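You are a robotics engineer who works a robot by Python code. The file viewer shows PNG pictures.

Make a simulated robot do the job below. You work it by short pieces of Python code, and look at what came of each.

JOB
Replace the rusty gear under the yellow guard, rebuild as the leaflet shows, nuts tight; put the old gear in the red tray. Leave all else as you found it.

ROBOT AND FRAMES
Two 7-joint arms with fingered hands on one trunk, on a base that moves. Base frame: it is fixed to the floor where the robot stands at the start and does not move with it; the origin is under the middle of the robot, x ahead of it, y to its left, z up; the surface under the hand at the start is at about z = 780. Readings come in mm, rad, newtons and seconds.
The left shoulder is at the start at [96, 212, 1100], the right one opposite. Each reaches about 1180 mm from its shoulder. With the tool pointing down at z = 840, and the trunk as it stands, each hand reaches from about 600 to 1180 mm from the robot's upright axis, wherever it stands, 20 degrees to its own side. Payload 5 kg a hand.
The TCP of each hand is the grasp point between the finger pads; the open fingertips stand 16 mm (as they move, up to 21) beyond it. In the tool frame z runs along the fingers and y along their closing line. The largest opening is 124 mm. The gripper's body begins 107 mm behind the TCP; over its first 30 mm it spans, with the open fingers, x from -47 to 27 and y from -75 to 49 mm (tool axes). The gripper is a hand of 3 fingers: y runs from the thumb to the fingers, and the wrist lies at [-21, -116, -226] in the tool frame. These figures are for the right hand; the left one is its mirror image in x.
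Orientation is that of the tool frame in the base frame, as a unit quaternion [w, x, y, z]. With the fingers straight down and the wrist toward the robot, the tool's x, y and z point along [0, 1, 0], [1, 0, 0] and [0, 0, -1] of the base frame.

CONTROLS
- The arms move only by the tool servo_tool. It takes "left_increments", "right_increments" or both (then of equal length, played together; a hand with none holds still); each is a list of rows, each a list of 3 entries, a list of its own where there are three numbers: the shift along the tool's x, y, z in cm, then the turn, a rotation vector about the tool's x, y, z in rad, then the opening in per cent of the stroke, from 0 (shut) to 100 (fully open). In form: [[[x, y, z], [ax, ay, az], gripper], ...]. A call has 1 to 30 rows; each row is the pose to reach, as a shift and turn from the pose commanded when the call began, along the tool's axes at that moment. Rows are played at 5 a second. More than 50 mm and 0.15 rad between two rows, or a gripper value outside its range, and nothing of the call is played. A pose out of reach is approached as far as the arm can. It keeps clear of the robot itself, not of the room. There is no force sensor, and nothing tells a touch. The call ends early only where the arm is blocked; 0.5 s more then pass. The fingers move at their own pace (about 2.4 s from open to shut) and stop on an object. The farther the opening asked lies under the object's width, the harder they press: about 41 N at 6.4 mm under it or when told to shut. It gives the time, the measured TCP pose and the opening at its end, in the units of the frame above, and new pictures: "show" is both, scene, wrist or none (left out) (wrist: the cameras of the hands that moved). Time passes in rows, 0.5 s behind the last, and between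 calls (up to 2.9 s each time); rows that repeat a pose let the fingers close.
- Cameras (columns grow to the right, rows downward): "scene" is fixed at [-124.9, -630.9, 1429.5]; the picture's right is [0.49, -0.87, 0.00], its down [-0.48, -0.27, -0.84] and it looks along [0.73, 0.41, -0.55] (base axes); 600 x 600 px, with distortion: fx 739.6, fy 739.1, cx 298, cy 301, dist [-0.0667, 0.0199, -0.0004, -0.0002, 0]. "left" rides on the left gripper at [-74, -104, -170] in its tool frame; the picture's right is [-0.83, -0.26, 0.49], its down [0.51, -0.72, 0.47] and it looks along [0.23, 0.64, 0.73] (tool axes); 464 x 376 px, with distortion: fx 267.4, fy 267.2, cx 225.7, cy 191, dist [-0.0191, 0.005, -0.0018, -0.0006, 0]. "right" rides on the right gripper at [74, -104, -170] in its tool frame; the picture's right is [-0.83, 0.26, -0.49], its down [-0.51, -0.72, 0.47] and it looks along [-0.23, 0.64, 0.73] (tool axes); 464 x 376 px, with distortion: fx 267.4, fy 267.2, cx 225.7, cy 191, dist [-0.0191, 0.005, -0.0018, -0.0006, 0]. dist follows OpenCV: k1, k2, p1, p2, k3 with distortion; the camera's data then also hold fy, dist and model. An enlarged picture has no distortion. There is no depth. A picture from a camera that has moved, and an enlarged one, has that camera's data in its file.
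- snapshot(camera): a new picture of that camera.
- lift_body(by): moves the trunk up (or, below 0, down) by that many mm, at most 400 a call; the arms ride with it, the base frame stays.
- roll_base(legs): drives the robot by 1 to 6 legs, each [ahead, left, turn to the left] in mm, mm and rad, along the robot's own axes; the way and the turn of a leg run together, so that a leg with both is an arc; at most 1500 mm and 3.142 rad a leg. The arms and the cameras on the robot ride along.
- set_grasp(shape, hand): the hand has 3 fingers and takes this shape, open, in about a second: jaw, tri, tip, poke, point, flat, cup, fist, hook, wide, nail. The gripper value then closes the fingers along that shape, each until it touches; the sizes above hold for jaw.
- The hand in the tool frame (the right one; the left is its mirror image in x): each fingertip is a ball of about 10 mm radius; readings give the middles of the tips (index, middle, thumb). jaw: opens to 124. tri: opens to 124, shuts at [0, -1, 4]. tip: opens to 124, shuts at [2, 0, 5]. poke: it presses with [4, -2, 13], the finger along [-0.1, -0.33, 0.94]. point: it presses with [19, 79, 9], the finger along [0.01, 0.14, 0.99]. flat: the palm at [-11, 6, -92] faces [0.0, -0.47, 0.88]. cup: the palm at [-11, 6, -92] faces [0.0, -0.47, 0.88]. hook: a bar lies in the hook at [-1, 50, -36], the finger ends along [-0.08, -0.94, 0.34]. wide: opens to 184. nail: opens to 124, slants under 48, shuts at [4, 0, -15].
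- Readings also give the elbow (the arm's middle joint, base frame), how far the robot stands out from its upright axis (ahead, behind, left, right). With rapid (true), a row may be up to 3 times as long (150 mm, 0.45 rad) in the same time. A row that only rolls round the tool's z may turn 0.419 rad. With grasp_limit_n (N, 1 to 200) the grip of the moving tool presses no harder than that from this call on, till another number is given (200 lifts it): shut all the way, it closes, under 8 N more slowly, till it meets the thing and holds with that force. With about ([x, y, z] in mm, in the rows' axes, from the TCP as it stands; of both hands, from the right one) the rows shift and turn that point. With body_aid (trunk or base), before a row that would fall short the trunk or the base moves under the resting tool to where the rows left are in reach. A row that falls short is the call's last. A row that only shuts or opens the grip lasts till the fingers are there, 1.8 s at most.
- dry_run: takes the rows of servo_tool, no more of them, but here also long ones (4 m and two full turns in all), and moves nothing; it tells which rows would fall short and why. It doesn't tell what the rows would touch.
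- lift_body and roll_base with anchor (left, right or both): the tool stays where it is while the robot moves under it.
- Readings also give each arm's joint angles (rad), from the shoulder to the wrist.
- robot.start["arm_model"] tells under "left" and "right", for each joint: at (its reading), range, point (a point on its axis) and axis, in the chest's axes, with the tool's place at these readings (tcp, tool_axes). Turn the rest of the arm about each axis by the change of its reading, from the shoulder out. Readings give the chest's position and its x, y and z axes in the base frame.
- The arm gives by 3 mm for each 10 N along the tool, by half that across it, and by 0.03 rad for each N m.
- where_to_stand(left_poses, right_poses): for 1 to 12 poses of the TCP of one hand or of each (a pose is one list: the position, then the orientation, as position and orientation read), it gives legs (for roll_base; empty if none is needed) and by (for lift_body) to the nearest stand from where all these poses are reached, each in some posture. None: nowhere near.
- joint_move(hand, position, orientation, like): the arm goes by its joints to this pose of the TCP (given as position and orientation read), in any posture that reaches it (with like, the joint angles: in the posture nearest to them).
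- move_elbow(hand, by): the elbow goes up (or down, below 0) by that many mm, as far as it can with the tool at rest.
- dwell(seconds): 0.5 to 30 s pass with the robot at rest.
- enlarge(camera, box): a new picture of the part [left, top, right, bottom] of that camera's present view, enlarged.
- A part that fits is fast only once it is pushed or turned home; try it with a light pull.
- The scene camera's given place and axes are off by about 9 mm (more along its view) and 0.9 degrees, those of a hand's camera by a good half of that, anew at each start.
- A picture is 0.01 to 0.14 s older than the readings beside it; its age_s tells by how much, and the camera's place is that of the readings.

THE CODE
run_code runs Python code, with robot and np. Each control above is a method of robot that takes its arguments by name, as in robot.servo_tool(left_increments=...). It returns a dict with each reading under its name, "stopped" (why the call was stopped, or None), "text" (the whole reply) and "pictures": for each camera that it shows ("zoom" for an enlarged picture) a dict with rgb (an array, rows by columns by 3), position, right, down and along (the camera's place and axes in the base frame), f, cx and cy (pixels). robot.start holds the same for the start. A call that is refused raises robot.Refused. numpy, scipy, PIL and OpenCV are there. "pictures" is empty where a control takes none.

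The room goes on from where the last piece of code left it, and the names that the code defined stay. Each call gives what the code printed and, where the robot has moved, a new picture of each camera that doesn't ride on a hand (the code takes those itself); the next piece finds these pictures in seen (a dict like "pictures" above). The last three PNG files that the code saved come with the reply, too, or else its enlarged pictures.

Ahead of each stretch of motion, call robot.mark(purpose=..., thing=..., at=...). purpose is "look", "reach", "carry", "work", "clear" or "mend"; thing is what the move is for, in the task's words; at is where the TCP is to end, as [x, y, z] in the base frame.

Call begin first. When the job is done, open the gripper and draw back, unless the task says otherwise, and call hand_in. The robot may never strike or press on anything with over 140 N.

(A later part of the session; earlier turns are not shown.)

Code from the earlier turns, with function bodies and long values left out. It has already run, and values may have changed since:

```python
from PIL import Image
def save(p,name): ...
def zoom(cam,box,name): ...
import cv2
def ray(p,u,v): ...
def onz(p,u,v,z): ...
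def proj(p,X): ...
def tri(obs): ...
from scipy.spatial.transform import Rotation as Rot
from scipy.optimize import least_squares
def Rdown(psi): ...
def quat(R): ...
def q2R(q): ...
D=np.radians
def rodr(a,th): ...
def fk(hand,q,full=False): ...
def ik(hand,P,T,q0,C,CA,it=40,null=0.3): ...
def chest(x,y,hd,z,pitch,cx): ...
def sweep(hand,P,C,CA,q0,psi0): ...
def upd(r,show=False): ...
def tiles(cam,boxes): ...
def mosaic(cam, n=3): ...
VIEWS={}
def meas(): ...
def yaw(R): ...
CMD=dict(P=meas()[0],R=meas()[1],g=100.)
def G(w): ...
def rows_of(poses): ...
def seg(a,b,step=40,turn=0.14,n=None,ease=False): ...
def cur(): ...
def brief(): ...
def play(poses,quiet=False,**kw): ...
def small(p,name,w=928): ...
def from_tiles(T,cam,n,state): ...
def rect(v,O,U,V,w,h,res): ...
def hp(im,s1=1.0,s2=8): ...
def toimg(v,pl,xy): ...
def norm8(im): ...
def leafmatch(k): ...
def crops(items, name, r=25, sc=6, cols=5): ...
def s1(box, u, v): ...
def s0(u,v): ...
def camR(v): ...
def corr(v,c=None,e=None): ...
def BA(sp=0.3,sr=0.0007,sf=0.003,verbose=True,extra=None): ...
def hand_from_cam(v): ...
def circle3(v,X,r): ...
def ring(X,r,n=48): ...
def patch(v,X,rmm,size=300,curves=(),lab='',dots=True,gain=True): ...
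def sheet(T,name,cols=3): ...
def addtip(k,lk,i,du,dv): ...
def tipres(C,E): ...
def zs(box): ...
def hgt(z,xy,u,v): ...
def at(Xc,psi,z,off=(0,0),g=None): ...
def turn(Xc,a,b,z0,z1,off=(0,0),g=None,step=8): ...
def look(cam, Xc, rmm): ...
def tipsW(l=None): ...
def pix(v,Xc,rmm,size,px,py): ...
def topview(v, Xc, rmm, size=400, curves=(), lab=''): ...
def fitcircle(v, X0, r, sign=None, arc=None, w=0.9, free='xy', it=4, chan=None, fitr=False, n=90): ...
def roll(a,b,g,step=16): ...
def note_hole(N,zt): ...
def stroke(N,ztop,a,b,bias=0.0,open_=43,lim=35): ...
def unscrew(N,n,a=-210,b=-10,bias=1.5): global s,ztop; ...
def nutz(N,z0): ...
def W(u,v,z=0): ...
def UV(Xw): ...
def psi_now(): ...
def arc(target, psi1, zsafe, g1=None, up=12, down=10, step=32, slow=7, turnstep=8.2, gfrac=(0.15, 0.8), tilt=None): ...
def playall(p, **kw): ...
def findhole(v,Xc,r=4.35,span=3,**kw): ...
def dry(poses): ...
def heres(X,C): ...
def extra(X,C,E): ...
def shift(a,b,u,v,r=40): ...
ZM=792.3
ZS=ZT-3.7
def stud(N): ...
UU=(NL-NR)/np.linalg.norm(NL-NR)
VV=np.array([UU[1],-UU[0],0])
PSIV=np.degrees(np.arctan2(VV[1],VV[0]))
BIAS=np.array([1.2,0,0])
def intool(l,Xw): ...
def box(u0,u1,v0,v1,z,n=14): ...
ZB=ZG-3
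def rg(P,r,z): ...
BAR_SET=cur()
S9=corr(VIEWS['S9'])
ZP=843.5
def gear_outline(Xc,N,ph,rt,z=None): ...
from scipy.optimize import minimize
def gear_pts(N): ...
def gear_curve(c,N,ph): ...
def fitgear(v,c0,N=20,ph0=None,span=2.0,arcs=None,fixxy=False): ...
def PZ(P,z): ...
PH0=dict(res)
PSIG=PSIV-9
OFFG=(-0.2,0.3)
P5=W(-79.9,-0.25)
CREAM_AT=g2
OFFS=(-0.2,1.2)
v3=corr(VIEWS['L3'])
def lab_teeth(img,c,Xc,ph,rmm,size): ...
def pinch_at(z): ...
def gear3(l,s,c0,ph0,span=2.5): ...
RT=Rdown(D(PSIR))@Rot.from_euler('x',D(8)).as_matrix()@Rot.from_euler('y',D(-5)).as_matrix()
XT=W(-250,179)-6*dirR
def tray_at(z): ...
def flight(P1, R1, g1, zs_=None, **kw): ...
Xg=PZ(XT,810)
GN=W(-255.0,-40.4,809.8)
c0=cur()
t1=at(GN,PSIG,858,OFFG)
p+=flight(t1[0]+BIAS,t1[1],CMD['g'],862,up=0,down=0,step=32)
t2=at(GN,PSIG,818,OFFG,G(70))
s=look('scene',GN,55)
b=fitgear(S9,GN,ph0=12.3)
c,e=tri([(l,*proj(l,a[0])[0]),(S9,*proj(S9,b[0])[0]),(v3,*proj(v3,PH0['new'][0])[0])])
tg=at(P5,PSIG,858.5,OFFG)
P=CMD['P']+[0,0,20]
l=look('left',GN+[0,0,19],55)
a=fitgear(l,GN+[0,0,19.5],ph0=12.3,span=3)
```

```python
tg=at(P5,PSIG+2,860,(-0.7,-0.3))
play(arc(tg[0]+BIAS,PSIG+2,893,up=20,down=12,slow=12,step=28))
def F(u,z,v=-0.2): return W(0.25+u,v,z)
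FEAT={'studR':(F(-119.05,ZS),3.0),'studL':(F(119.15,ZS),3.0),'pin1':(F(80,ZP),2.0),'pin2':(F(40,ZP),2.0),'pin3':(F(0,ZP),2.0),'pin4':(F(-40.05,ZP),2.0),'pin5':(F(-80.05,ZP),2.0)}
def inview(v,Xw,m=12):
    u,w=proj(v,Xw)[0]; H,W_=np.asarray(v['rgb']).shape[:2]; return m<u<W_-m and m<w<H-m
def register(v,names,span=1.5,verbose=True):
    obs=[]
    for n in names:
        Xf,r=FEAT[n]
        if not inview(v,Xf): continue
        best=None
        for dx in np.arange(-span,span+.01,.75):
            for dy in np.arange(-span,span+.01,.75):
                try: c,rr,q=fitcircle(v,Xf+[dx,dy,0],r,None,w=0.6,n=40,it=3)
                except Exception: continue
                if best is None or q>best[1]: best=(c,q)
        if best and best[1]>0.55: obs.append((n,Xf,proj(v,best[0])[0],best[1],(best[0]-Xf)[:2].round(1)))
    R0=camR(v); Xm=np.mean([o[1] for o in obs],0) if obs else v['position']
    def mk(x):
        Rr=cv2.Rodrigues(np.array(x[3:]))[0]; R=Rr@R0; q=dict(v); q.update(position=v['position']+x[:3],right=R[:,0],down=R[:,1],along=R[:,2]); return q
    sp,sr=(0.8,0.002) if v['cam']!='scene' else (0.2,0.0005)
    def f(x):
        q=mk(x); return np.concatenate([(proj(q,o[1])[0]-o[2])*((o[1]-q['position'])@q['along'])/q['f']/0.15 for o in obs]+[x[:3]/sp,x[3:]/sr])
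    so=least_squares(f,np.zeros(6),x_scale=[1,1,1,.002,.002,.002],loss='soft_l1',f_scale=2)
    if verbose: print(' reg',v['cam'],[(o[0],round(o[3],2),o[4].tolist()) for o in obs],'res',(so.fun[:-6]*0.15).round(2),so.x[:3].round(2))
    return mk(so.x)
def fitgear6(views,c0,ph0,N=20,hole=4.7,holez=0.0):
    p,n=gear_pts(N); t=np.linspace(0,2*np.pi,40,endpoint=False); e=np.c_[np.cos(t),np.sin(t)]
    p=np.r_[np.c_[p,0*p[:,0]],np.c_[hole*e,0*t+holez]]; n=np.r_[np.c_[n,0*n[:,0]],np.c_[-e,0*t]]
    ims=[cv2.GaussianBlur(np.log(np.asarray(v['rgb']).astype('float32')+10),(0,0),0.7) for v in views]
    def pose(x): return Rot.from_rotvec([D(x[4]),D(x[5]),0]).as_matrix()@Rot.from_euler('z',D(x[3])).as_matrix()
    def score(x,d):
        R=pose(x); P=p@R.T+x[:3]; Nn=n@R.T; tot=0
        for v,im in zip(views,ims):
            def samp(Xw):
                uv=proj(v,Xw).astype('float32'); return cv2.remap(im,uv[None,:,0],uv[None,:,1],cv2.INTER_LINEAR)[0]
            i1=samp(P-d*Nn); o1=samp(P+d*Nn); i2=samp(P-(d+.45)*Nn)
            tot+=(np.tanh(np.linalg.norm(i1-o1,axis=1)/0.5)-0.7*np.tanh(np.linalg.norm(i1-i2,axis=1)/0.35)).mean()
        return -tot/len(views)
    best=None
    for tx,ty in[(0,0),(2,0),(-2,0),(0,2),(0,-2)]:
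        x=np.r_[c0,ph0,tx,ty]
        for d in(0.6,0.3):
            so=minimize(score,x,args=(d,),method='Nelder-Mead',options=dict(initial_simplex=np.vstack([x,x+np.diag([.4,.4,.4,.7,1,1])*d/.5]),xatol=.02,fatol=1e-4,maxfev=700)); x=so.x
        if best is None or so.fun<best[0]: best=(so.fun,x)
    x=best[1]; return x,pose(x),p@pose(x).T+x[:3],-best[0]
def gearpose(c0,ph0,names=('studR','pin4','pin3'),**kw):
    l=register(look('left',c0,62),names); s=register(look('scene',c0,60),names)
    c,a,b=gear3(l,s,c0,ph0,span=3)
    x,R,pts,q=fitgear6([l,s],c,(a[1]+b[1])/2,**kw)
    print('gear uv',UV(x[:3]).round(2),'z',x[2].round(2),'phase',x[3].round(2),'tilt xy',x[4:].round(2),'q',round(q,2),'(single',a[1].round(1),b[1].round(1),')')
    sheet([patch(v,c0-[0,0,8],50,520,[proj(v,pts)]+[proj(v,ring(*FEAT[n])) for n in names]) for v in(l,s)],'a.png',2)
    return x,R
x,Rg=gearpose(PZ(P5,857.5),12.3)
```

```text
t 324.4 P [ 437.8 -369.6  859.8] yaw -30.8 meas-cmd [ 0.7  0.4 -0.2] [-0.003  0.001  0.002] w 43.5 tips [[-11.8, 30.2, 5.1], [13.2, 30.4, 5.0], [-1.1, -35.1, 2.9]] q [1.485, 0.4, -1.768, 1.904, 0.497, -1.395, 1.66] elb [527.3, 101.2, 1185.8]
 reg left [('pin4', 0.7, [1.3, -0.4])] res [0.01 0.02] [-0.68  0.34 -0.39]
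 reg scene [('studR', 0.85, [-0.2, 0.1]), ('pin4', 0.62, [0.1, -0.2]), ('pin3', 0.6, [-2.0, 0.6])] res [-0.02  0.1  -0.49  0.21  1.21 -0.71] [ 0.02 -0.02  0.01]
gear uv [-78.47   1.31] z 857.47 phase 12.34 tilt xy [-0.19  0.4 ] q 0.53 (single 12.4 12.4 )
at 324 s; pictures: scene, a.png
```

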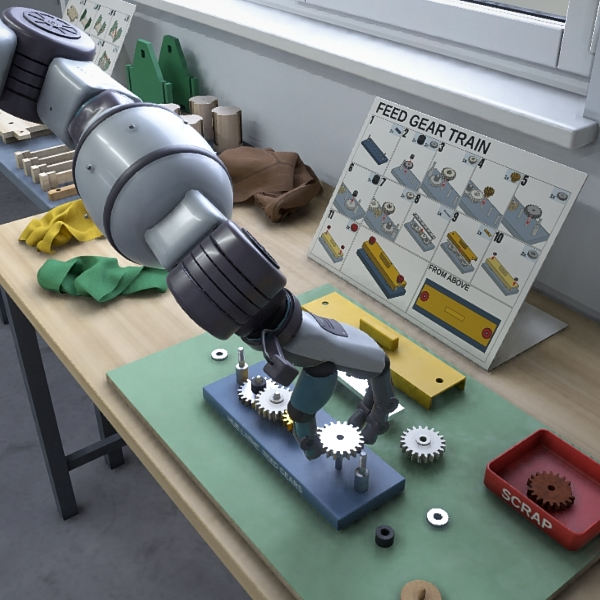

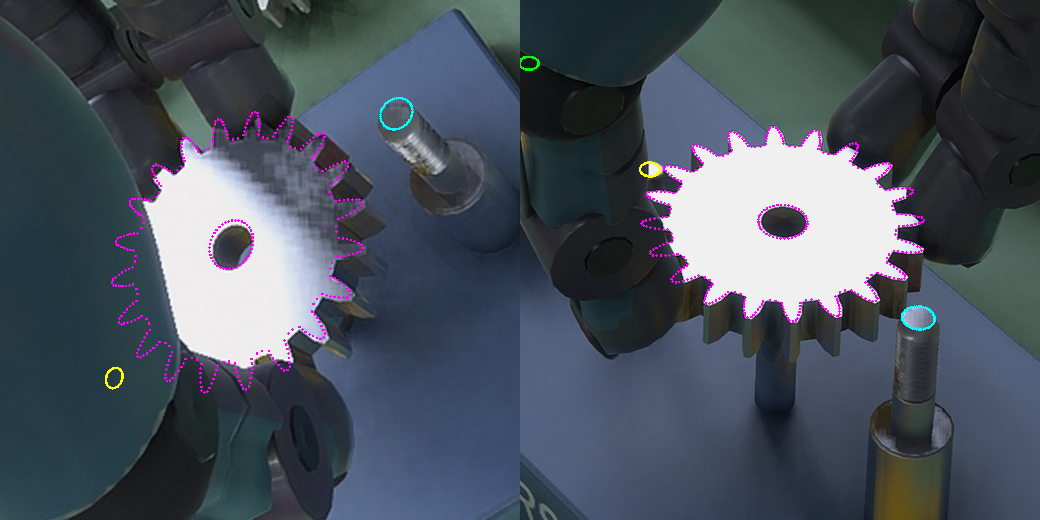

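```python
def nudge(du=0,dv=0,dz=0,dpsi=0):
    return (CMD['P']+du*UU+dv*VV+[0,0,dz],Rot.from_euler('z',D(dpsi)).as_matrix()@CMD['R'],CMD['g'])
a=nudge(-1.3,-1.5,-2); b=nudge(-1.3,-1.5,-13)
play(seg(cur(),a,n=2)+seg(a,b,n=4))
Xg=PZ(P5,844.5); l=look('left',Xg,62); s=look('scene',Xg,60)
c,a_,b_=gear3(l,s,Xg,12.3); print(UV(c).round(2),c[2],a_[1:],b_[1:],UV(b_[0]))
sheet([patch(v,Xg-[0,0,4],45,480,[proj(v,gear_curve(g[0],20,g[1]))]) for v,g in((l,a_),(s,b_))],'a.png',2)
```

```text
t 325.8 P [ 436.  -370.2  846.4] yaw -30.8 meas-cmd [ 0.8  0.4 -0.6] [-0.002  0.003  0.001] w 43.4 tips [[-11.8, 30.2, 5.1], [13.2, 30.4, 5.0], [-1.1, -35.1, 2.9]] q [1.475, 0.393, -1.782, 1.887, 0.482, -1.382, 1.67] elb [524.5, 100.3, 1177.2]
[-80.76  -1.5 ] 845.6069325941019 (np.float64(13.37406622344411), np.float64(0.3983299136161804)) (np.float64(13.264705054822457), np.float64(0.7702677845954895)) [-80.61009669  -0.99474606]
at 326 s; pictures: scene, a.png
```

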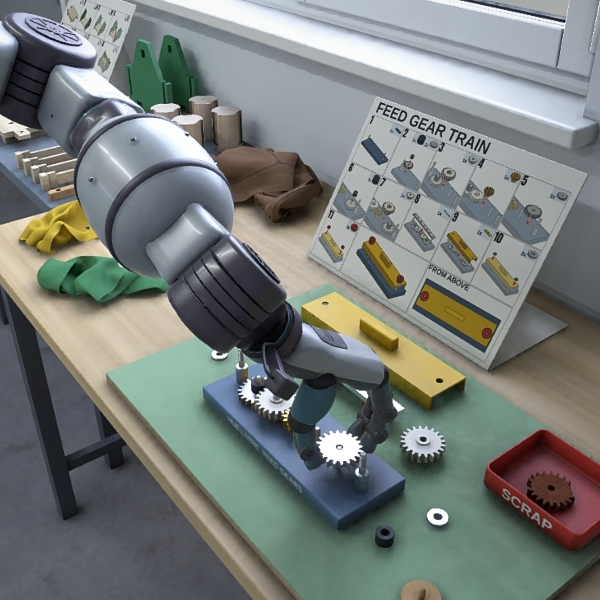

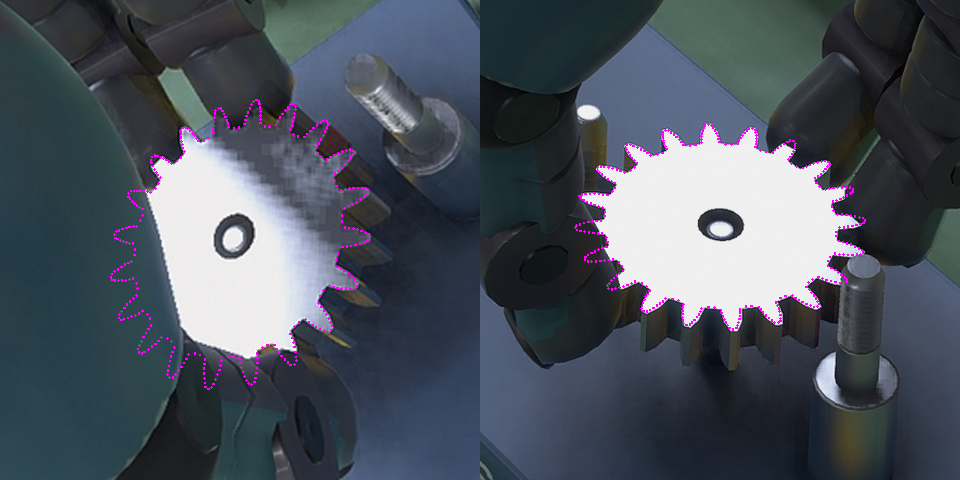

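```python
b=nudge(0.3,0.4,828.3-CMD['P'][2],-1.0)
play(seg(cur(),b,n=6))
Xg=PZ(P5,825.7); s=look('scene',Xg,60); b_=fitgear(s,Xg,ph0=12.3); print(UV(b_[0]),b_[1:]); T=[patch(s,Xg,45,400,[proj(s,gear_curve(b_[0],20,b_[1]))])]
robot.mark(purpose='clear',thing='new gear',at=[float(x) for x in CMD['P']+[0,0,30]])
play([(CMD['P'].copy(),CMD['R'],G(64))]*2)
Xg=PZ(P5,821.6); l=look('left',Xg,62); s=look('scene',Xg,60)
c,a_,b_=gear3(l,s,Xg,12.3); print(UV(c).round(2),c[2],a_[1:],b_[1:]); b_=fitgear(s,Xg,ph0=12.3); print(UV(b_[0]),b_[1:]); NEWG=b_
T+=[patch(v,Xg,45,400,[proj(v,gear_curve(b_[0],20,b_[1]))]) for v in(s,l)]
sheet(T,'a.png',3)
```

```text
t 327.4 P [ 434.9 -369.5  828.3] yaw -31.7 meas-cmd [-0.7  1.  -0. ] [-0.004  0.003 -0.   ] w 43.8 tips [[-11.8, 30.2, 5.1], [13.2, 30.4, 5.0], [0.0, -33.5, 3.4]] q [1.461, 0.389, -1.803, 1.866, 0.457, -1.347, 1.67] elb [519.5, 97.6, 1172.5]
[-79.27312722   0.00391246] (np.float64(12.000727114795668), np.float64(0.772933840751648))
t 329.3 P [ 432.9 -369.8  826.8] yaw -31.8 meas-cmd [-2.7  0.7 -1.5] [0.    0.    0.002] w 53.1 tips [[-12.0, 34.9, 5.3], [12.5, 35.1, 2.6], [0.3, -30.2, 3.0]] q [1.461, 0.389, -1.803, 1.868, 0.459, -1.349, 1.67] elb [519.5, 97.6, 1172.5]
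[-80.36  -0.07] 822.3715411909488 (np.float64(13.708177583762794), np.float64(0.5204808115959167)) (np.float64(13.873659183100846), np.float64(0.7953680753707886))
[-79.81542369   0.17615382] (np.float64(13.858787712718822), np.float64(0.7998028993606567))
at 330 s; pictures: scene, a.png
```

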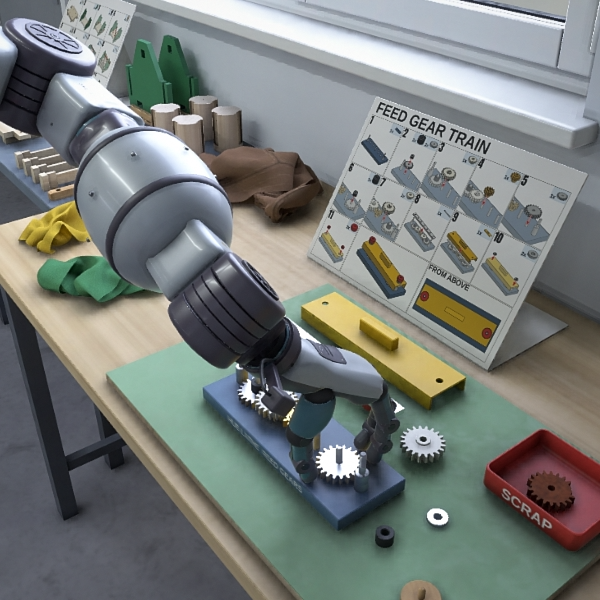

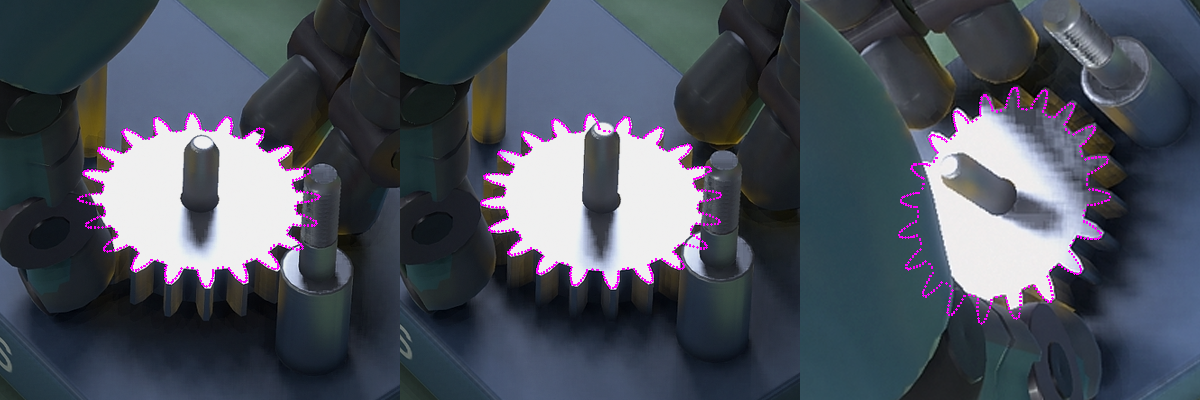

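```python
Xg=PZ(P5,821.6); l2=look('left',Xg,62); s2=look('scene',Xg,60); print(l2['age_s'],s2['age_s'])
tp=tipsW(l2)
sheet([patch(v,Xg,55,560,[circle3(v,t,10) for t in tp]) for v in(l2,s2)],'a.png',2)
b_=fitgear(s2,Xg,ph0=13.5); print(UV(b_[0]),b_[1:])
```

```text
0.024 0.08
[-79.81527031   0.18352621] (np.float64(13.861830477855808), np.float64(0.7993808388710022))
at 330 s; pictures: a.png
```

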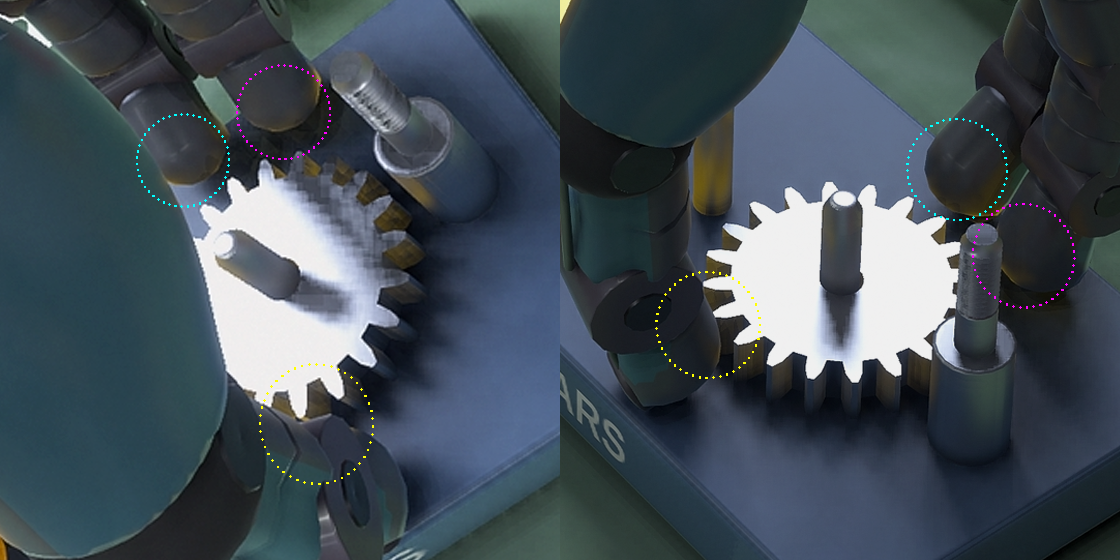

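```python
Xs=W(-178,-20,ZM+14); s=look('scene',Xs,30); c=findhole(s,Xs,4.9,chan=[1,1,1]); print(UV(c[0]),c[1]); SPX=c[0]
tg=at(SPX,PSIG,812,OFFS)
robot.mark(purpose='reach',thing='black spacer',at=[float(x) for x in tg[0]])
play(arc(tg[0]+BIAS,PSIG,893,g1=G(32),up=40,down=40,slow=14,step=28,gfrac=(0.2,0.9)))
l=look('left',Xs,45); s=look('scene',Xs,45)
c=findhole(l,SPX,4.9,chan=[1,1,1]); print(c[1],UV(c[0]),intool(l,c[0]).round(2))
sheet([patch(v,SPX,40,450,[proj(v,ring(c[0],4.9)),proj(v,ring(c[0],10))]+[circle3(v,t,10) for t in tipsW(l)]) for v in(l,s)],'a.png',2)
```

```text
[-177.67580616  -17.89945316] 0.5666666666666667
t 332.6 P [ 380.  -451.   811.2] yaw -32.5 meas-cmd [-0.   1.1 -0.8] [-0.001  0.006 -0.004] w 32.4 tips [[-11.5, 24.8, 5.1], [11.3, 26.2, 5.5], [0.0, -26.2, 3.2]] q [1.426, 0.188, -1.801, 1.712, 0.466, -1.382, 1.689] elb [486.3, 11.9, 1150.3]
0.6111111111111112 [-177.03514846  -18.08186691] [-0.71  1.56  5.46]
at 333 s; pictures: scene, a.png
```

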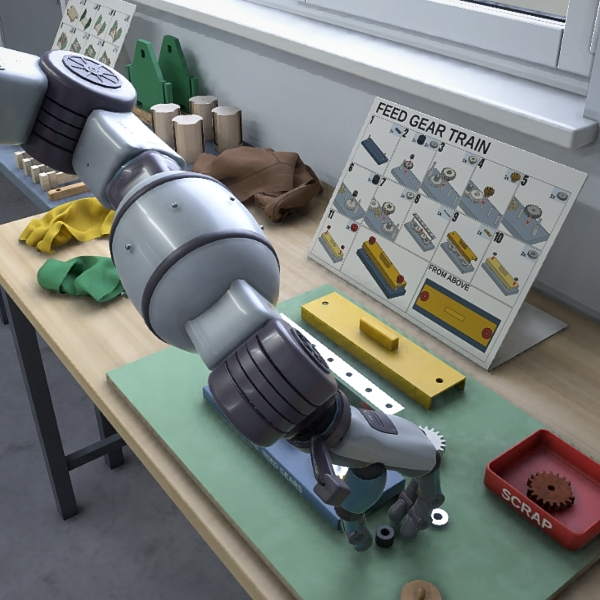

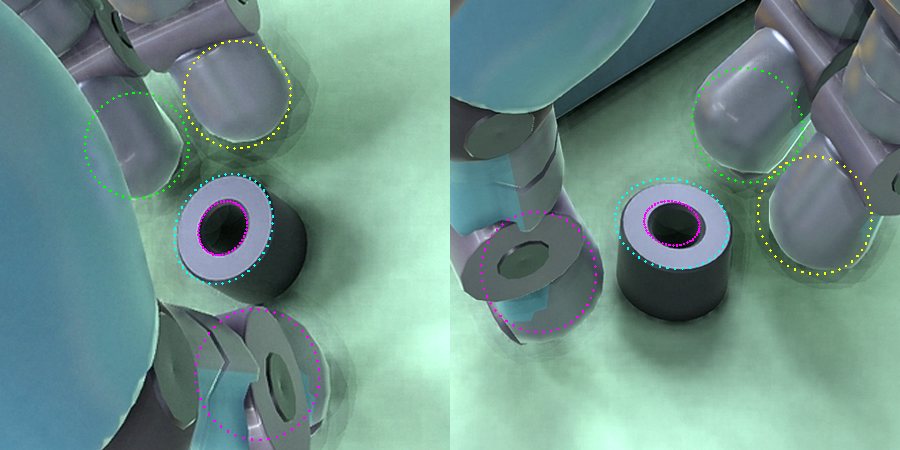

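```python
P=CMD['P'].copy(); P[2]=809.6
play(seg(cur(),(P,CMD['R'],CMD['g']),n=1)+[(P,CMD['R'],0)]*5,grasp_limit_n=10)
tg=at(P5,PSIG,863.5,OFFS)
robot.mark(purpose='carry',thing='black spacer, onto the right pin',at=[float(tg[0][0]),float(tg[0][1]),839.])
play(arc(tg[0]+[0.6,0,0],PSIG,894,up=36,down=12,slow=9,step=28))
Xs=PZ(P5,860.5); l=look('left',Xs,62); s=look('scene',Xs,50)
sheet([patch(v,Xs-[0,0,8],45,560,[proj(v,ring(Xs,4.9)),proj(v,ring(Xs-[0,0,14],10))]+[proj(v,ring(*FEAT[n])) for n in('studR','pin5')]) for v in(l,s)],'a.png',2)
```

```text
t 335.0 P [ 378.8 -451.7  810.7] yaw -32.5 meas-cmd [-1.2  0.4  1.1] [-0.     0.004 -0.004] w 8.6 tips [[-12.3, 13.5, 4.6], [13.3, 11.8, 4.0], [0.0, -16.0, 3.3]] q [1.422, 0.187, -1.801, 1.709, 0.461, -1.379, 1.691] elb [488.0, 10.0, 1149.2]
t 338.0 P [ 433.9 -369.4  863.7] yaw -32.5 meas-cmd [-1.   0.3  0.2] [-0.     0.004 -0.004] w 8.7 tips [[-13.0, 12.1, 4.4], [12.1, 11.9, 4.0], [1.0, -15.7, 2.7]] q [1.492, 0.403, -1.772, 1.913, 0.503, -1.379, 1.641] elb [526.2, 103.7, 1190.3]
at 338 s; pictures: scene, a.png
```

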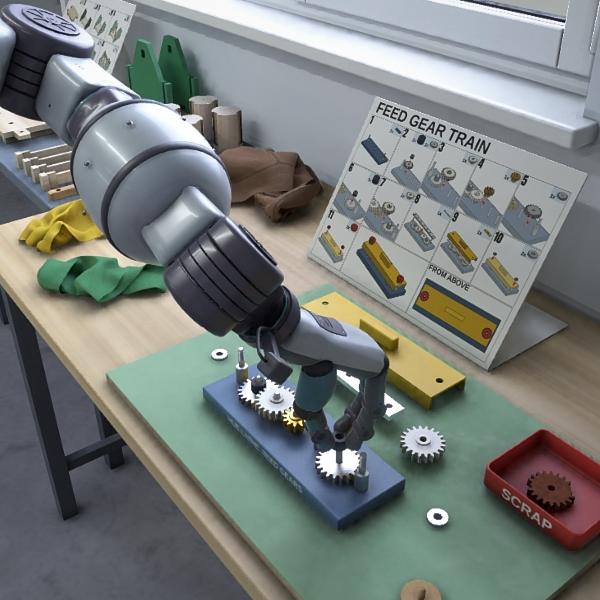

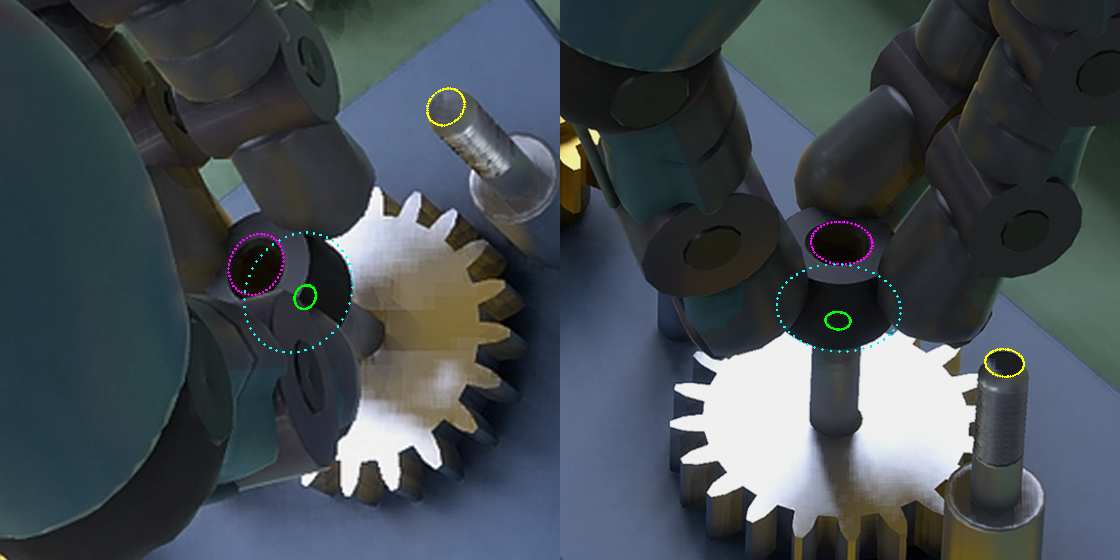

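```python
play(seg(cur(),nudge(0,0,839.5-CMD['P'][2]),n=7))
Xs=PZ(P5,835.4); s=look('scene',Xs,50); T=[patch(s,Xs,35,400,[proj(s,ring(Xs,4.9))])]
robot.mark(purpose='clear',thing='black spacer',at=[float(x) for x in CMD['P']+[0,0,30]])
play([(CMD['P'].copy(),CMD['R'],G(31))]*2)
l=look('left',Xs,50); s=look('scene',Xs,50)
T+=[patch(v,Xs,35,400,[proj(v,ring(Xs,4.9))]) for v in(s,l)]
sheet(T,'a.png',3)
b_=fitgear(s,PZ(P5,821.6),ph0=13.5); print('new',UV(b_[0]),b_[1:])
Xc=CREAM_AT[0]; s=look('scene',Xc,45); g2=fitgear(s,Xc,ph0=11.6); print('cream',UV(g2[0]),g2[1:])
```

```text
t 339.7 P [ 434.4 -371.   839.8] yaw -32.5 meas-cmd [-0.5 -1.3  0.3] [-0.     0.004 -0.004] w 8.0 tips [[-13.0, 11.2, 5.8], [11.7, 12.2, 4.5], [0.0, -18.2, 2.9]] q [1.468, 0.394, -1.791, 1.88, 0.473, -1.353, 1.649] elb [521.0, 100.5, 1174.6]
t 341.4 P [ 434.7 -371.2  840.2] yaw -32.5 meas-cmd [-0.2 -1.5  0.7] [-0.     0.004 -0.004] w 30.6 tips [[-12.0, 24.3, 4.8], [12.0, 24.7, 4.6], [0.4, -26.2, 4.2]] q [1.468, 0.396, -1.791, 1.88, 0.473, -1.351, 1.649] elb [521.0, 100.5, 1174.6]
new [-79.81161851   0.16589991] (np.float64(13.744628321794071), np.float64(0.49297386407852173))
cream [-108.90493764  106.5704549 ] (np.float64(11.638681580684462), np.float64(0.9476417303085327))
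at 341 s; pictures: scene, a.png
```

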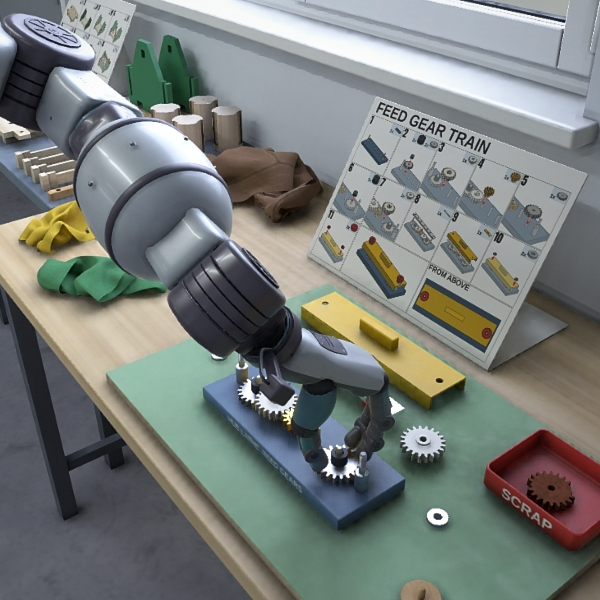

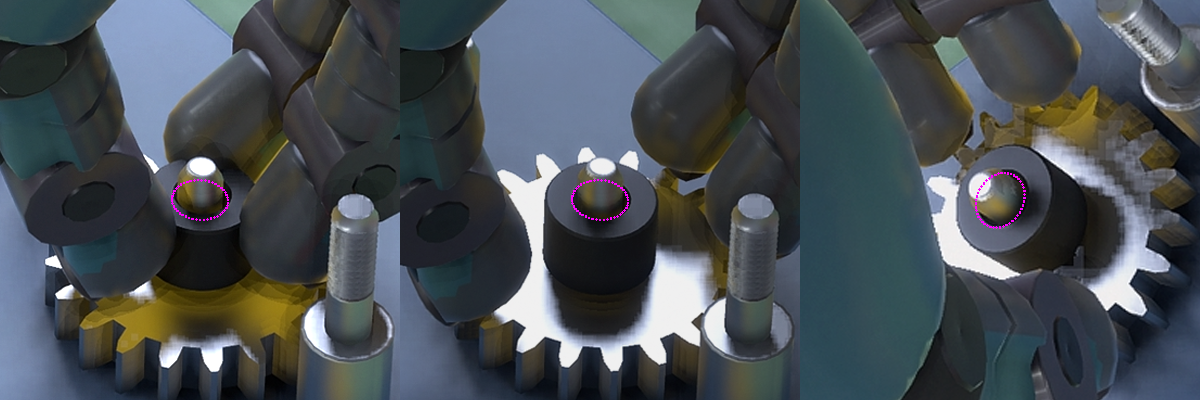

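```python
tg=at(g2[0],PSIG,814.2,(-0.4,0.0))
robot.mark(purpose='reach',thing='cream gear',at=[float(x) for x in tg[0]])
play(arc(tg[0]+BIAS,PSIG,886,g1=G(68),up=30,down=30,slow=12,step=30,gfrac=(0.0,0.5)))
Xc=g2[0]; l=look('left',Xc,55); a_=fitgear(l,Xc,ph0=11.6,span=3); print(a_[1:],intool(l,a_[0]).round(2))
s=look('scene',Xc,55)
sheet([patch(v,Xc,55,450,[proj(v,gear_curve(a_[0],20,a_[1]))]+[circle3(v,t,10) for t in tipsW(l)]) for v in(l,s)],'a.png',2)
```

```text
t 344.4 P [ 522.3 -440.6  815.1] yaw -32.5 meas-cmd [-0.5 -0.9  0.9] [-0.     0.004 -0.004] w 64.7 tips [[-12.1, 43.0, 5.3], [11.5, 43.1, 5.1], [-0.1, -45.5, 4.3]] q [1.47, 0.298, -1.752, 1.555, 0.543, -1.168, 1.501] elb [509.8, 56.9, 1175.5]
(np.float64(11.51931533911258), np.float64(0.5834938287734985)) [ 0.14 -0.89 -0.71]
at 344 s; pictures: scene, a.png
```

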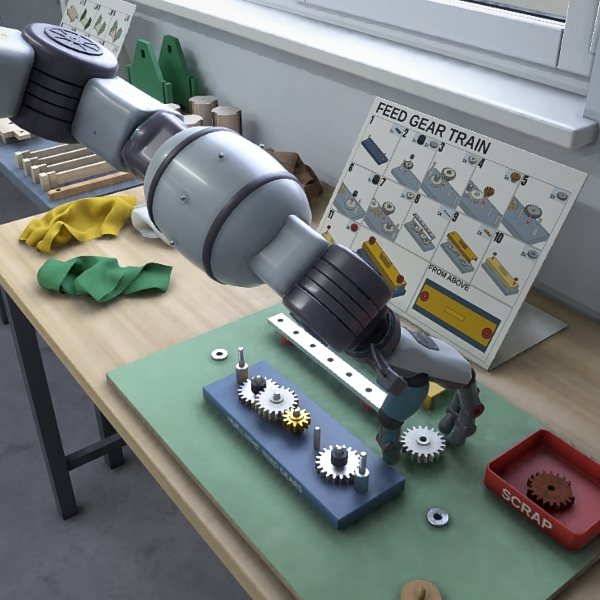

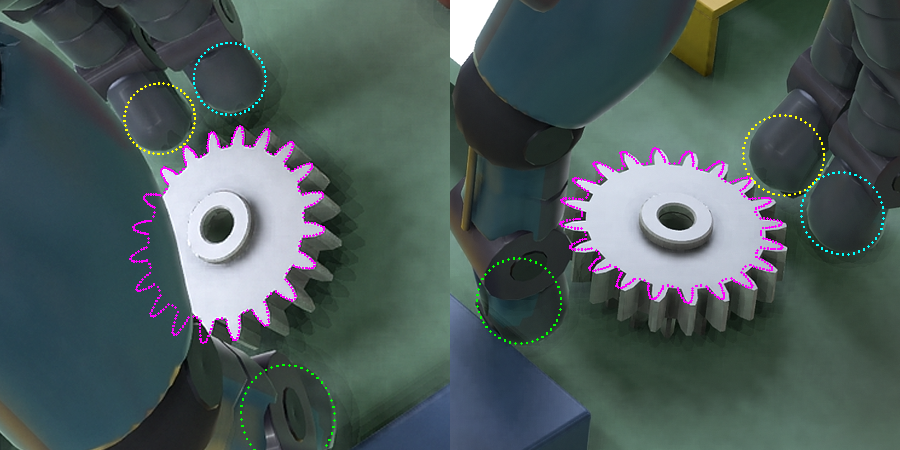

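```python
play([(CMD['P'].copy(),CMD['R'],0)]*3,grasp_limit_n=15)
tg=at(F(-40.05,0),PSIG+0.5,869,(-0.2,0.0))
robot.mark(purpose='carry',thing='cream gear, back onto its pin',at=[float(tg[0][0]),float(tg[0][1]),833.])
play(arc(tg[0]+[0.8,0,0],PSIG+0.5,884,up=30,down=8,slow=9,step=28))
x,Rg=gearpose(F(-40.05,869),11.5,names=('studR','pin5'),holez=2.0)
```

```text
t 346.1 P [ 522.2 -440.5  815.1] yaw -32.5 meas-cmd [-0.6 -0.8  0.9] [-0.     0.004 -0.004] w 45.2 tips [[-12.3, 31.7, 5.2], [12.6, 32.5, 4.9], [0.6, -34.5, 2.9]] q [1.47, 0.298, -1.752, 1.555, 0.543, -1.168, 1.501] elb [513.9, 54.1, 1175.6]
t 348.9 P [ 452.1 -333.4  868.9] yaw -32.1 meas-cmd [-0.2  0.2 -0.1] [ 0.002  0.005 -0.002] w 44.7 tips [[-12.3, 31.7, 5.2], [12.6, 32.5, 4.9], [1.0, -33.7, 3.8]] q [1.506, 0.489, -1.777, 1.974, 0.501, -1.365, 1.632] elb [534.8, 142.4, 1194.9]
 reg left [('studR', 0.9, [0.5, -0.7])] res [0.   0.02] [-0.22  0.43 -0.26]
 reg scene [('studR', 1.0, [-0.3, 0.1]), ('pin5', 0.8, [-0.1, 0.0])] res [ 0.07 -0.06 -0.05  0.05] [ 0.02 -0.02  0.02]
gear uv [-38.01   0.49] z 866.9 phase 13.4 tilt xy [-0.3   0.22] q 0.56 (single 13.2 13.4 )
at 349 s; pictures: scene, a.png
```

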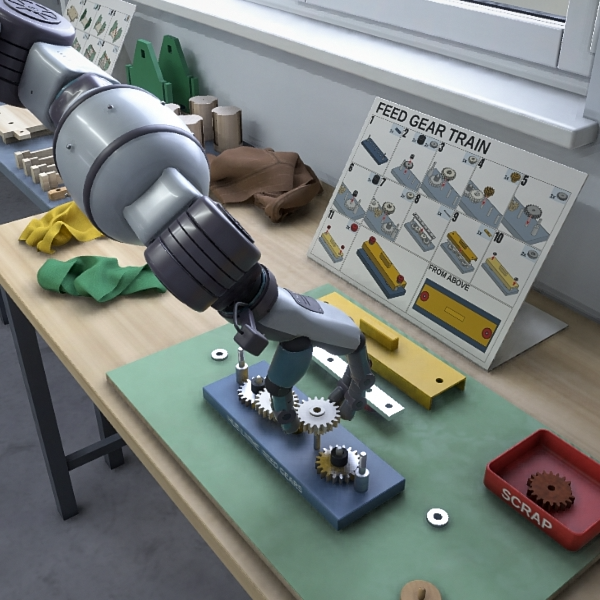

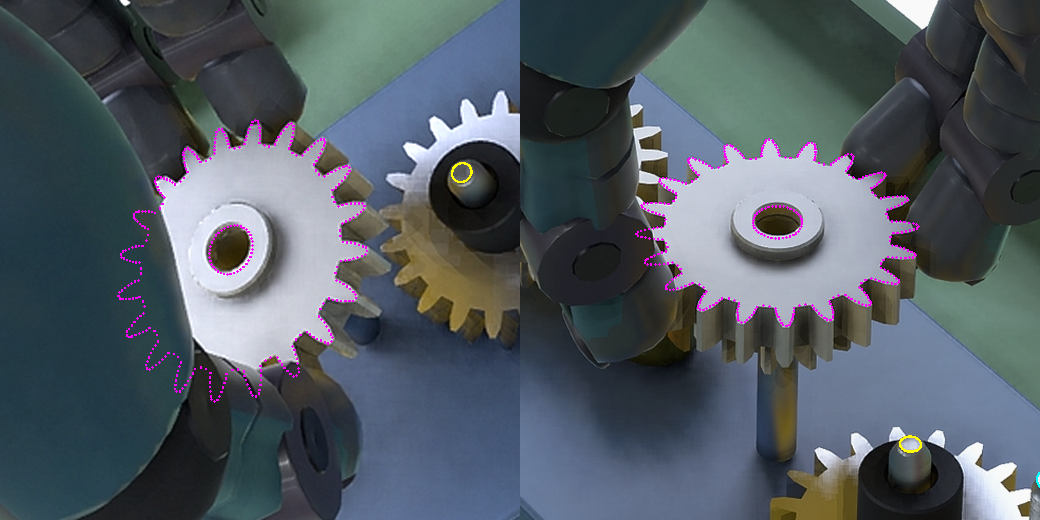

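```python
a=nudge(-1.6,-0.5,-1,-1.9); b=nudge(-1.6,-0.5,-21.5,-1.9)
play(seg(cur(),a,n=2)+seg(a,b,n=7))
Xg=F(-40.05,845.5); l=look('left',Xg,62); s=look('scene',Xg,60)
c,a_,b_=gear3(l,s,Xg,11.5); print(UV(c).round(2),c[2],a_[1:],b_[1:])
gb=fitgear(s,F(0,833),12,ph0=21.3); gn=fitgear(s,PZ(P5,821.6),ph0=13.7); print('brass',gb[1:],'new',gn[1:])
sheet([patch(v,Xg-[0,0,6],52,520,[proj(v,gear_curve(g[0],20,g[1]))]) for v,g in((l,a_),(s,b_))],'a.png',2)
```

```text
t 351.1 P [ 449.5 -335.5  846.1] yaw -33.9 meas-cmd [-1.7 -0.6 -1.4] [-0.     0.004 -0.003] w 44.3 tips [[-12.3, 31.7, 5.2], [12.6, 32.5, 4.9], [1.0, -33.7, 3.8]] q [1.484, 0.483, -1.798, 1.944, 0.471, -1.319, 1.616] elb [529.4, 141.6, 1190.6]
[-41.41  -2.7 ] 847.9852524898535 (np.float64(11.563747493929258), np.float64(0.384544312953949)) (np.float64(11.604962616326576), np.float64(0.7833861112594604))
brass (np.float64(21.783606880016084), np.float64(0.2687913477420807)) new (np.float64(13.844673816452273), np.float64(0.6298896670341492))
at 351 s; pictures: scene, a.png
```

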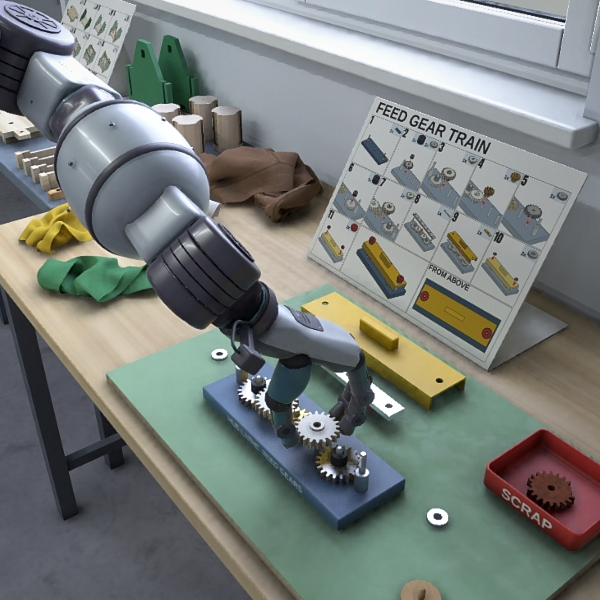

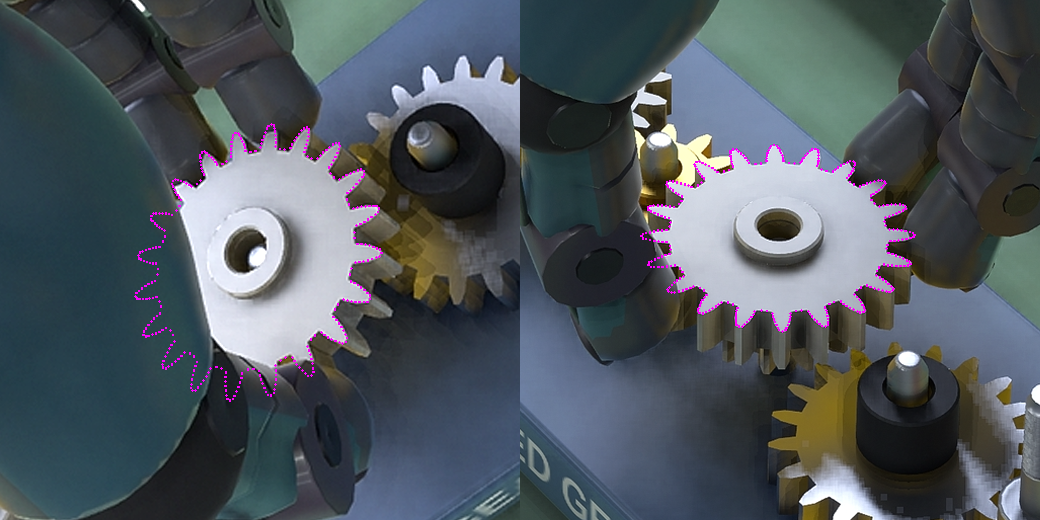

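```python
b=nudge(0,0.5,-13.3,0)
play(seg(cur(),b,n=6))
def gearz(s,xy,z0,ph0,N=20):
    g=fitgear(s,PZ(xy,z0),N,ph0=ph0,span=3); u,w=proj(s,g[0])[0]; return g,hgt(s,xy,u,w)
Xg=F(-40.05,833); s=look('scene',Xg,60); l=look('left',Xg,62)
g_,z_=gearz(s,Xg,833,11.6); print(UV(g_[0]),g_[1:],z_,'before:',hgt(S9,Xg,*proj(S9,PH0['cream'][0])[0]))
sheet([patch(v,Xg-[0,0,3],52,520,[proj(v,gear_curve(g_[0],20,g_[1]))]) for v in(l,s)],'a.png',2)
```

```text
t 352.8 P [ 450.6 -334.3  834.4] yaw -33.8 meas-cmd [-1.1  0.8  0.2] [ 0.002  0.005 -0.006] w 44.4 tips [[-11.8, 31.2, 4.5], [12.6, 32.5, 4.9], [1.0, -33.7, 3.8]] q [1.464, 0.48, -1.801, 1.925, 0.452, -1.306, 1.616] elb [530.0, 143.7, 1182.7]
[-39.69155308   0.13531162] (np.float64(11.571242205073034), np.float64(0.8301827907562256)) 833.2746078907327 before: 832.8446364600707
at 353 s; pictures: scene, a.png
```

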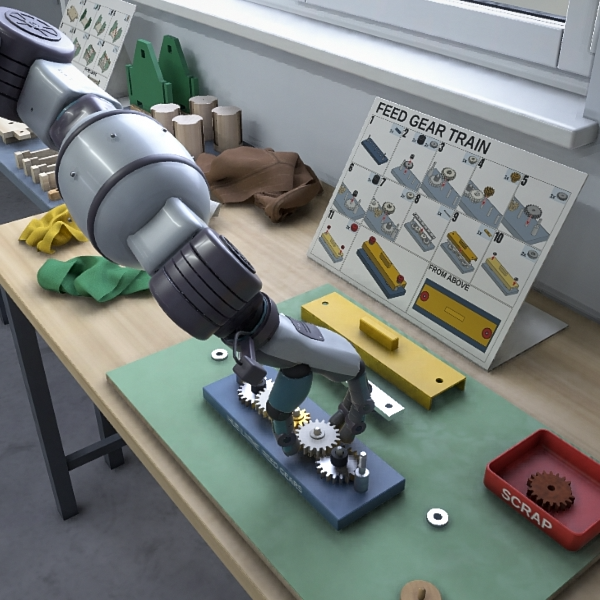

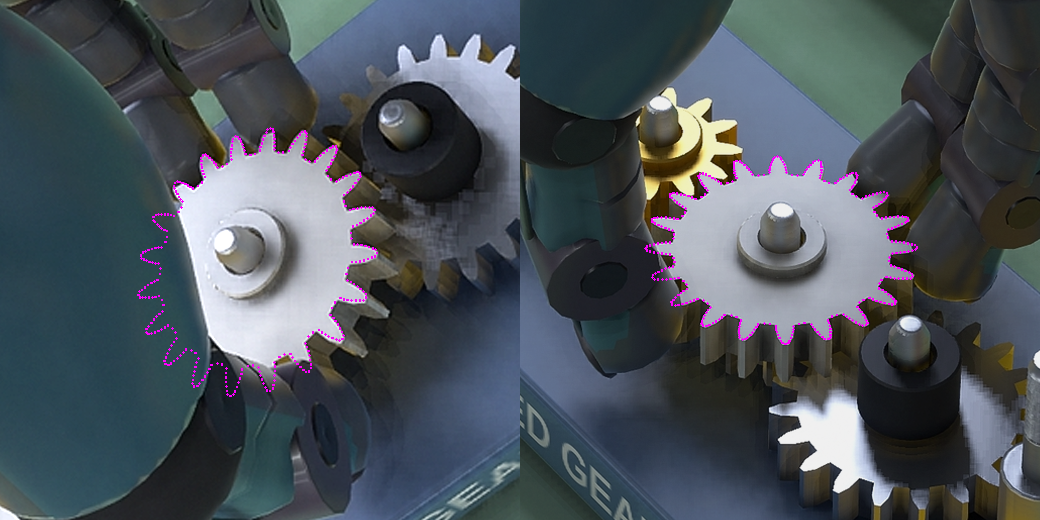

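```python
b=nudge(0,0,-1.5,0)
play([b,b],quiet=True)
robot.mark(purpose='clear',thing='cream gear',at=[float(x) for x in CMD['P']+[0,0,30]])
play([(CMD['P'].copy(),CMD['R'],G(66))]*2)
s=look('scene',Xg,60); g_,z_=gearz(s,Xg,833,11.6); print(UV(g_[0]),g_[1:],z_)
# where the bar lies now
ZB2=ZM+16+8
H_=[findhole(S9,W(81.5+u,119.2,ZB2),4.7,chan=[1,1,1]) for u in(-119,-80,119)]
print([(UV(c).round(2),q) for c,q in H_])
robot.mark(purpose='reach',thing='bar',at=[float(x) for x in BAR_SET[0]])
play(arc(BAR_SET[0]+[0,0,0.3],PSIV,880,g1=G(38),up=28,down=26,slow=12,step=30,gfrac=(0.25,0.8)))
VIEWS['S10']=mosaic('scene',6); S10=corr(VIEWS['S10'])
Xb=W(81.5,119.2,ZB2); l=look('left',Xb,70)
for u in(0,-40):
    c=findhole(l,W(81.5+u,119.2,ZB2),4.7,chan=[1,1,1]); print(u,c[1],UV(c[0]).round(2),intool(l,c[0]).round(2))
Image.fromarray(np.hstack([patch(S9,F(-55,825),60,520),patch(S10,F(-55,825),60,520)])).save('b.png')
sheet([patch(v,Xb,55,450,[circle3(v,t,10) for t in tipsW(l)]) for v in(l,S10)],'a.png',2)
```

```text
t 354.9 P [ 451.  -335.9  832.6] yaw -33.8 meas-cmd [-0.7 -0.8 -0.1] [ 0.002  0.005 -0.006] w 64.5 tips [[-11.5, 42.1, 5.8], [11.9, 42.9, 4.6], [0.9, -43.7, 3.2]] q [1.463, 0.478, -1.801, 1.923, 0.45, -1.306, 1.616] elb [526.2, 143.1, 1180.4]
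[-39.92648333  -0.40340128] (np.float64(11.497904200493029), np.float64(0.9460768699645996)) 832.7897705109517
[(array([-38.8, 116. ]), 0.9888888888888889), (array([  0.19, 116.71]), 0.9888888888888889), (array([199.18, 120.28]), 0.9555555555555556)]
t 358.2 P [ 609.6 -269.8  817.3] yaw -23.9 meas-cmd [-1.2  2.  -0.3] [ 0.001 -0.002  0.004] w 36.7 tips [[-11.9, 28.9, 4.2], [12.0, 27.6, 5.3], [0.0, -29.0, 3.3]] q [1.484, 0.628, -1.768, 1.744, 0.518, -1.134, 1.553] elb [533.6, 208.8, 1199.6]
0 0.9555555555555556 [ 80.15 116.97] [-1.31 -2.36  0.47]
-40 0.9555555555555556 [ 40.29 116.26] [-41.18  -2.96   0.63]
at 358 s; pictures: scene, b.png, a.png
```

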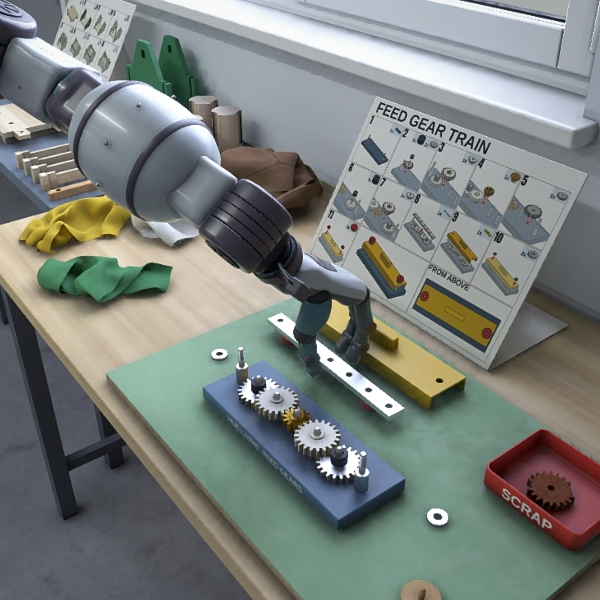

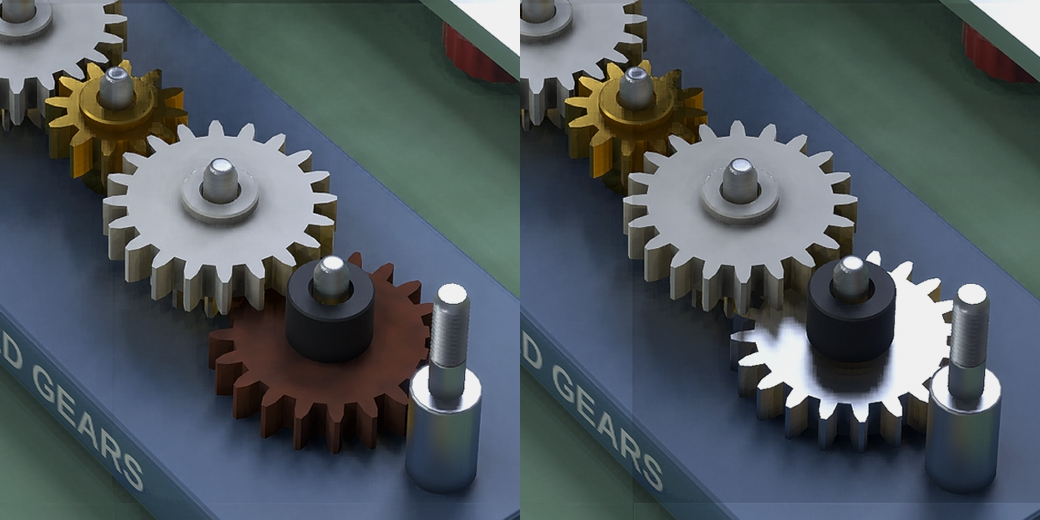

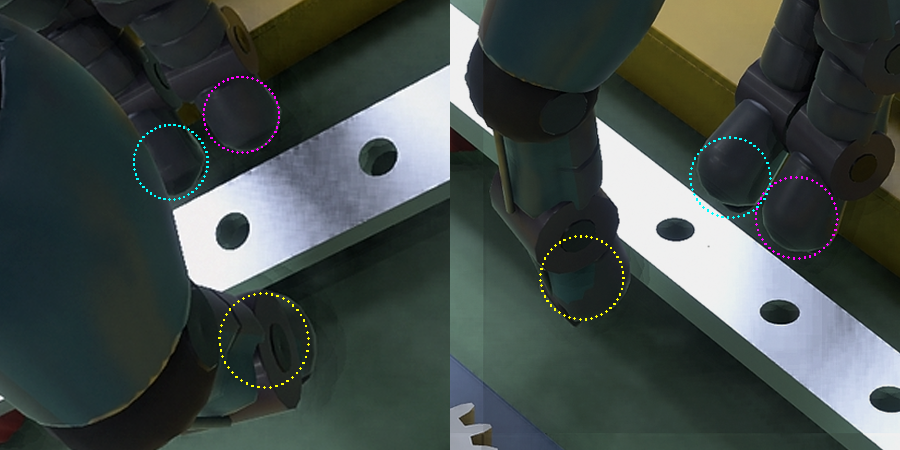

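```python
a=nudge(-1.1,0,-0.3,-0.9)
play([a]+[(a[0],a[1],0)]*3,grasp_limit_n=30); BAR_PICK=cur()
tgP=CMD['P']+(0.25-80.2)*UU+(-0.2-118.1)*VV; tgP[2]=CMD['P'][2]+(864.5+4-808.3)
robot.mark(purpose='carry',thing='bar, back onto the studs and pins',at=[float(tgP[0]),float(tgP[1]),845.])
play(arc(tgP,PSIV+0.1,886,up=16,down=6,slow=6,step=22))
def wide(cam,n=4):
    raw=mosaic(cam,n); v=corr(raw); v['raw']=raw; return v
def holes2(zguess,us,r=4.7,span=3,names=('pin5',)):
    l=wide('left'); out=[]; T=[]
    for u in us:
        X0=F(u,zguess); s=look('scene',X0,30); lz=look('left',X0,22)
        a=findhole(lz,X0,r,span=span,sign=None); b=findhole(s,X0,r,span=span,sign=None)
        c,e=tri([(lz,*proj(lz,a[0])[0]),(s,*proj(s,b[0])[0])])
        print('hole',u,'tri',UV(c).round(2),c[2].round(2),np.round(e,2),'| left',UV(a[0]).round(2),round(a[1],2),'scene',UV(b[0]).round(2),round(b[1],2))
        st='studL' if u>0 else 'studR'
        T+=[patch(v,X0-[0,0,6],24,400,[proj(v,ring(h[0],r)),proj(v,ring(*FEAT[st])),proj(v,ring(PZ(FEAT[st][0],ZB-8),8))]) for v,h in((lz,a),(s,b))]; out.append((c,a,b))
    sheet(T,'a.png',2); return out,l
o,l=holes2(876.5,(119.1,-119.05)); small(l,'b.png',700)
```

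```text
t 360.0 P [ 610.3 -272.   816.5] yaw -24.5 meas-cmd [-0.   0.8 -0.8] [-0.001 -0.003 -0.002] w 19.4 tips [[-13.2, 17.0, 4.8], [11.2, 17.7, 3.7], [-0.1, -23.4, 2.7]] q [1.482, 0.627, -1.77, 1.742, 0.515, -1.127, 1.548] elb [533.6, 208.8, 1199.6]
t 363.3 P [ 469.5 -299.3  878.2] yaw -23.8 meas-cmd [-0.4 -0.9  0.7] [0.002 0.004 0.004] w 19.0 tips [[-13.2, 17.0, 4.8], [11.2, 17.7, 3.7], [-0.1, -23.4, 2.7]] q [1.508, 0.539, -1.765, 2.016, 0.511, -1.449, 1.728] elb [537.3, 164.5, 1203.3]
hole 119.1 tri [119.     4.73] 877.79 [0.07 0.07] | left [120.47   5.48] 0.98 scene [120.44   5.71] 1.0
hole -119.05 tri [-120.17   -4.55] 875.69 [0. 0.] | left [-119.97   -4.99] 1.0 scene [-120.79   -5.14] 1.0
at 363 s; pictures: scene, a.png, b.png
```

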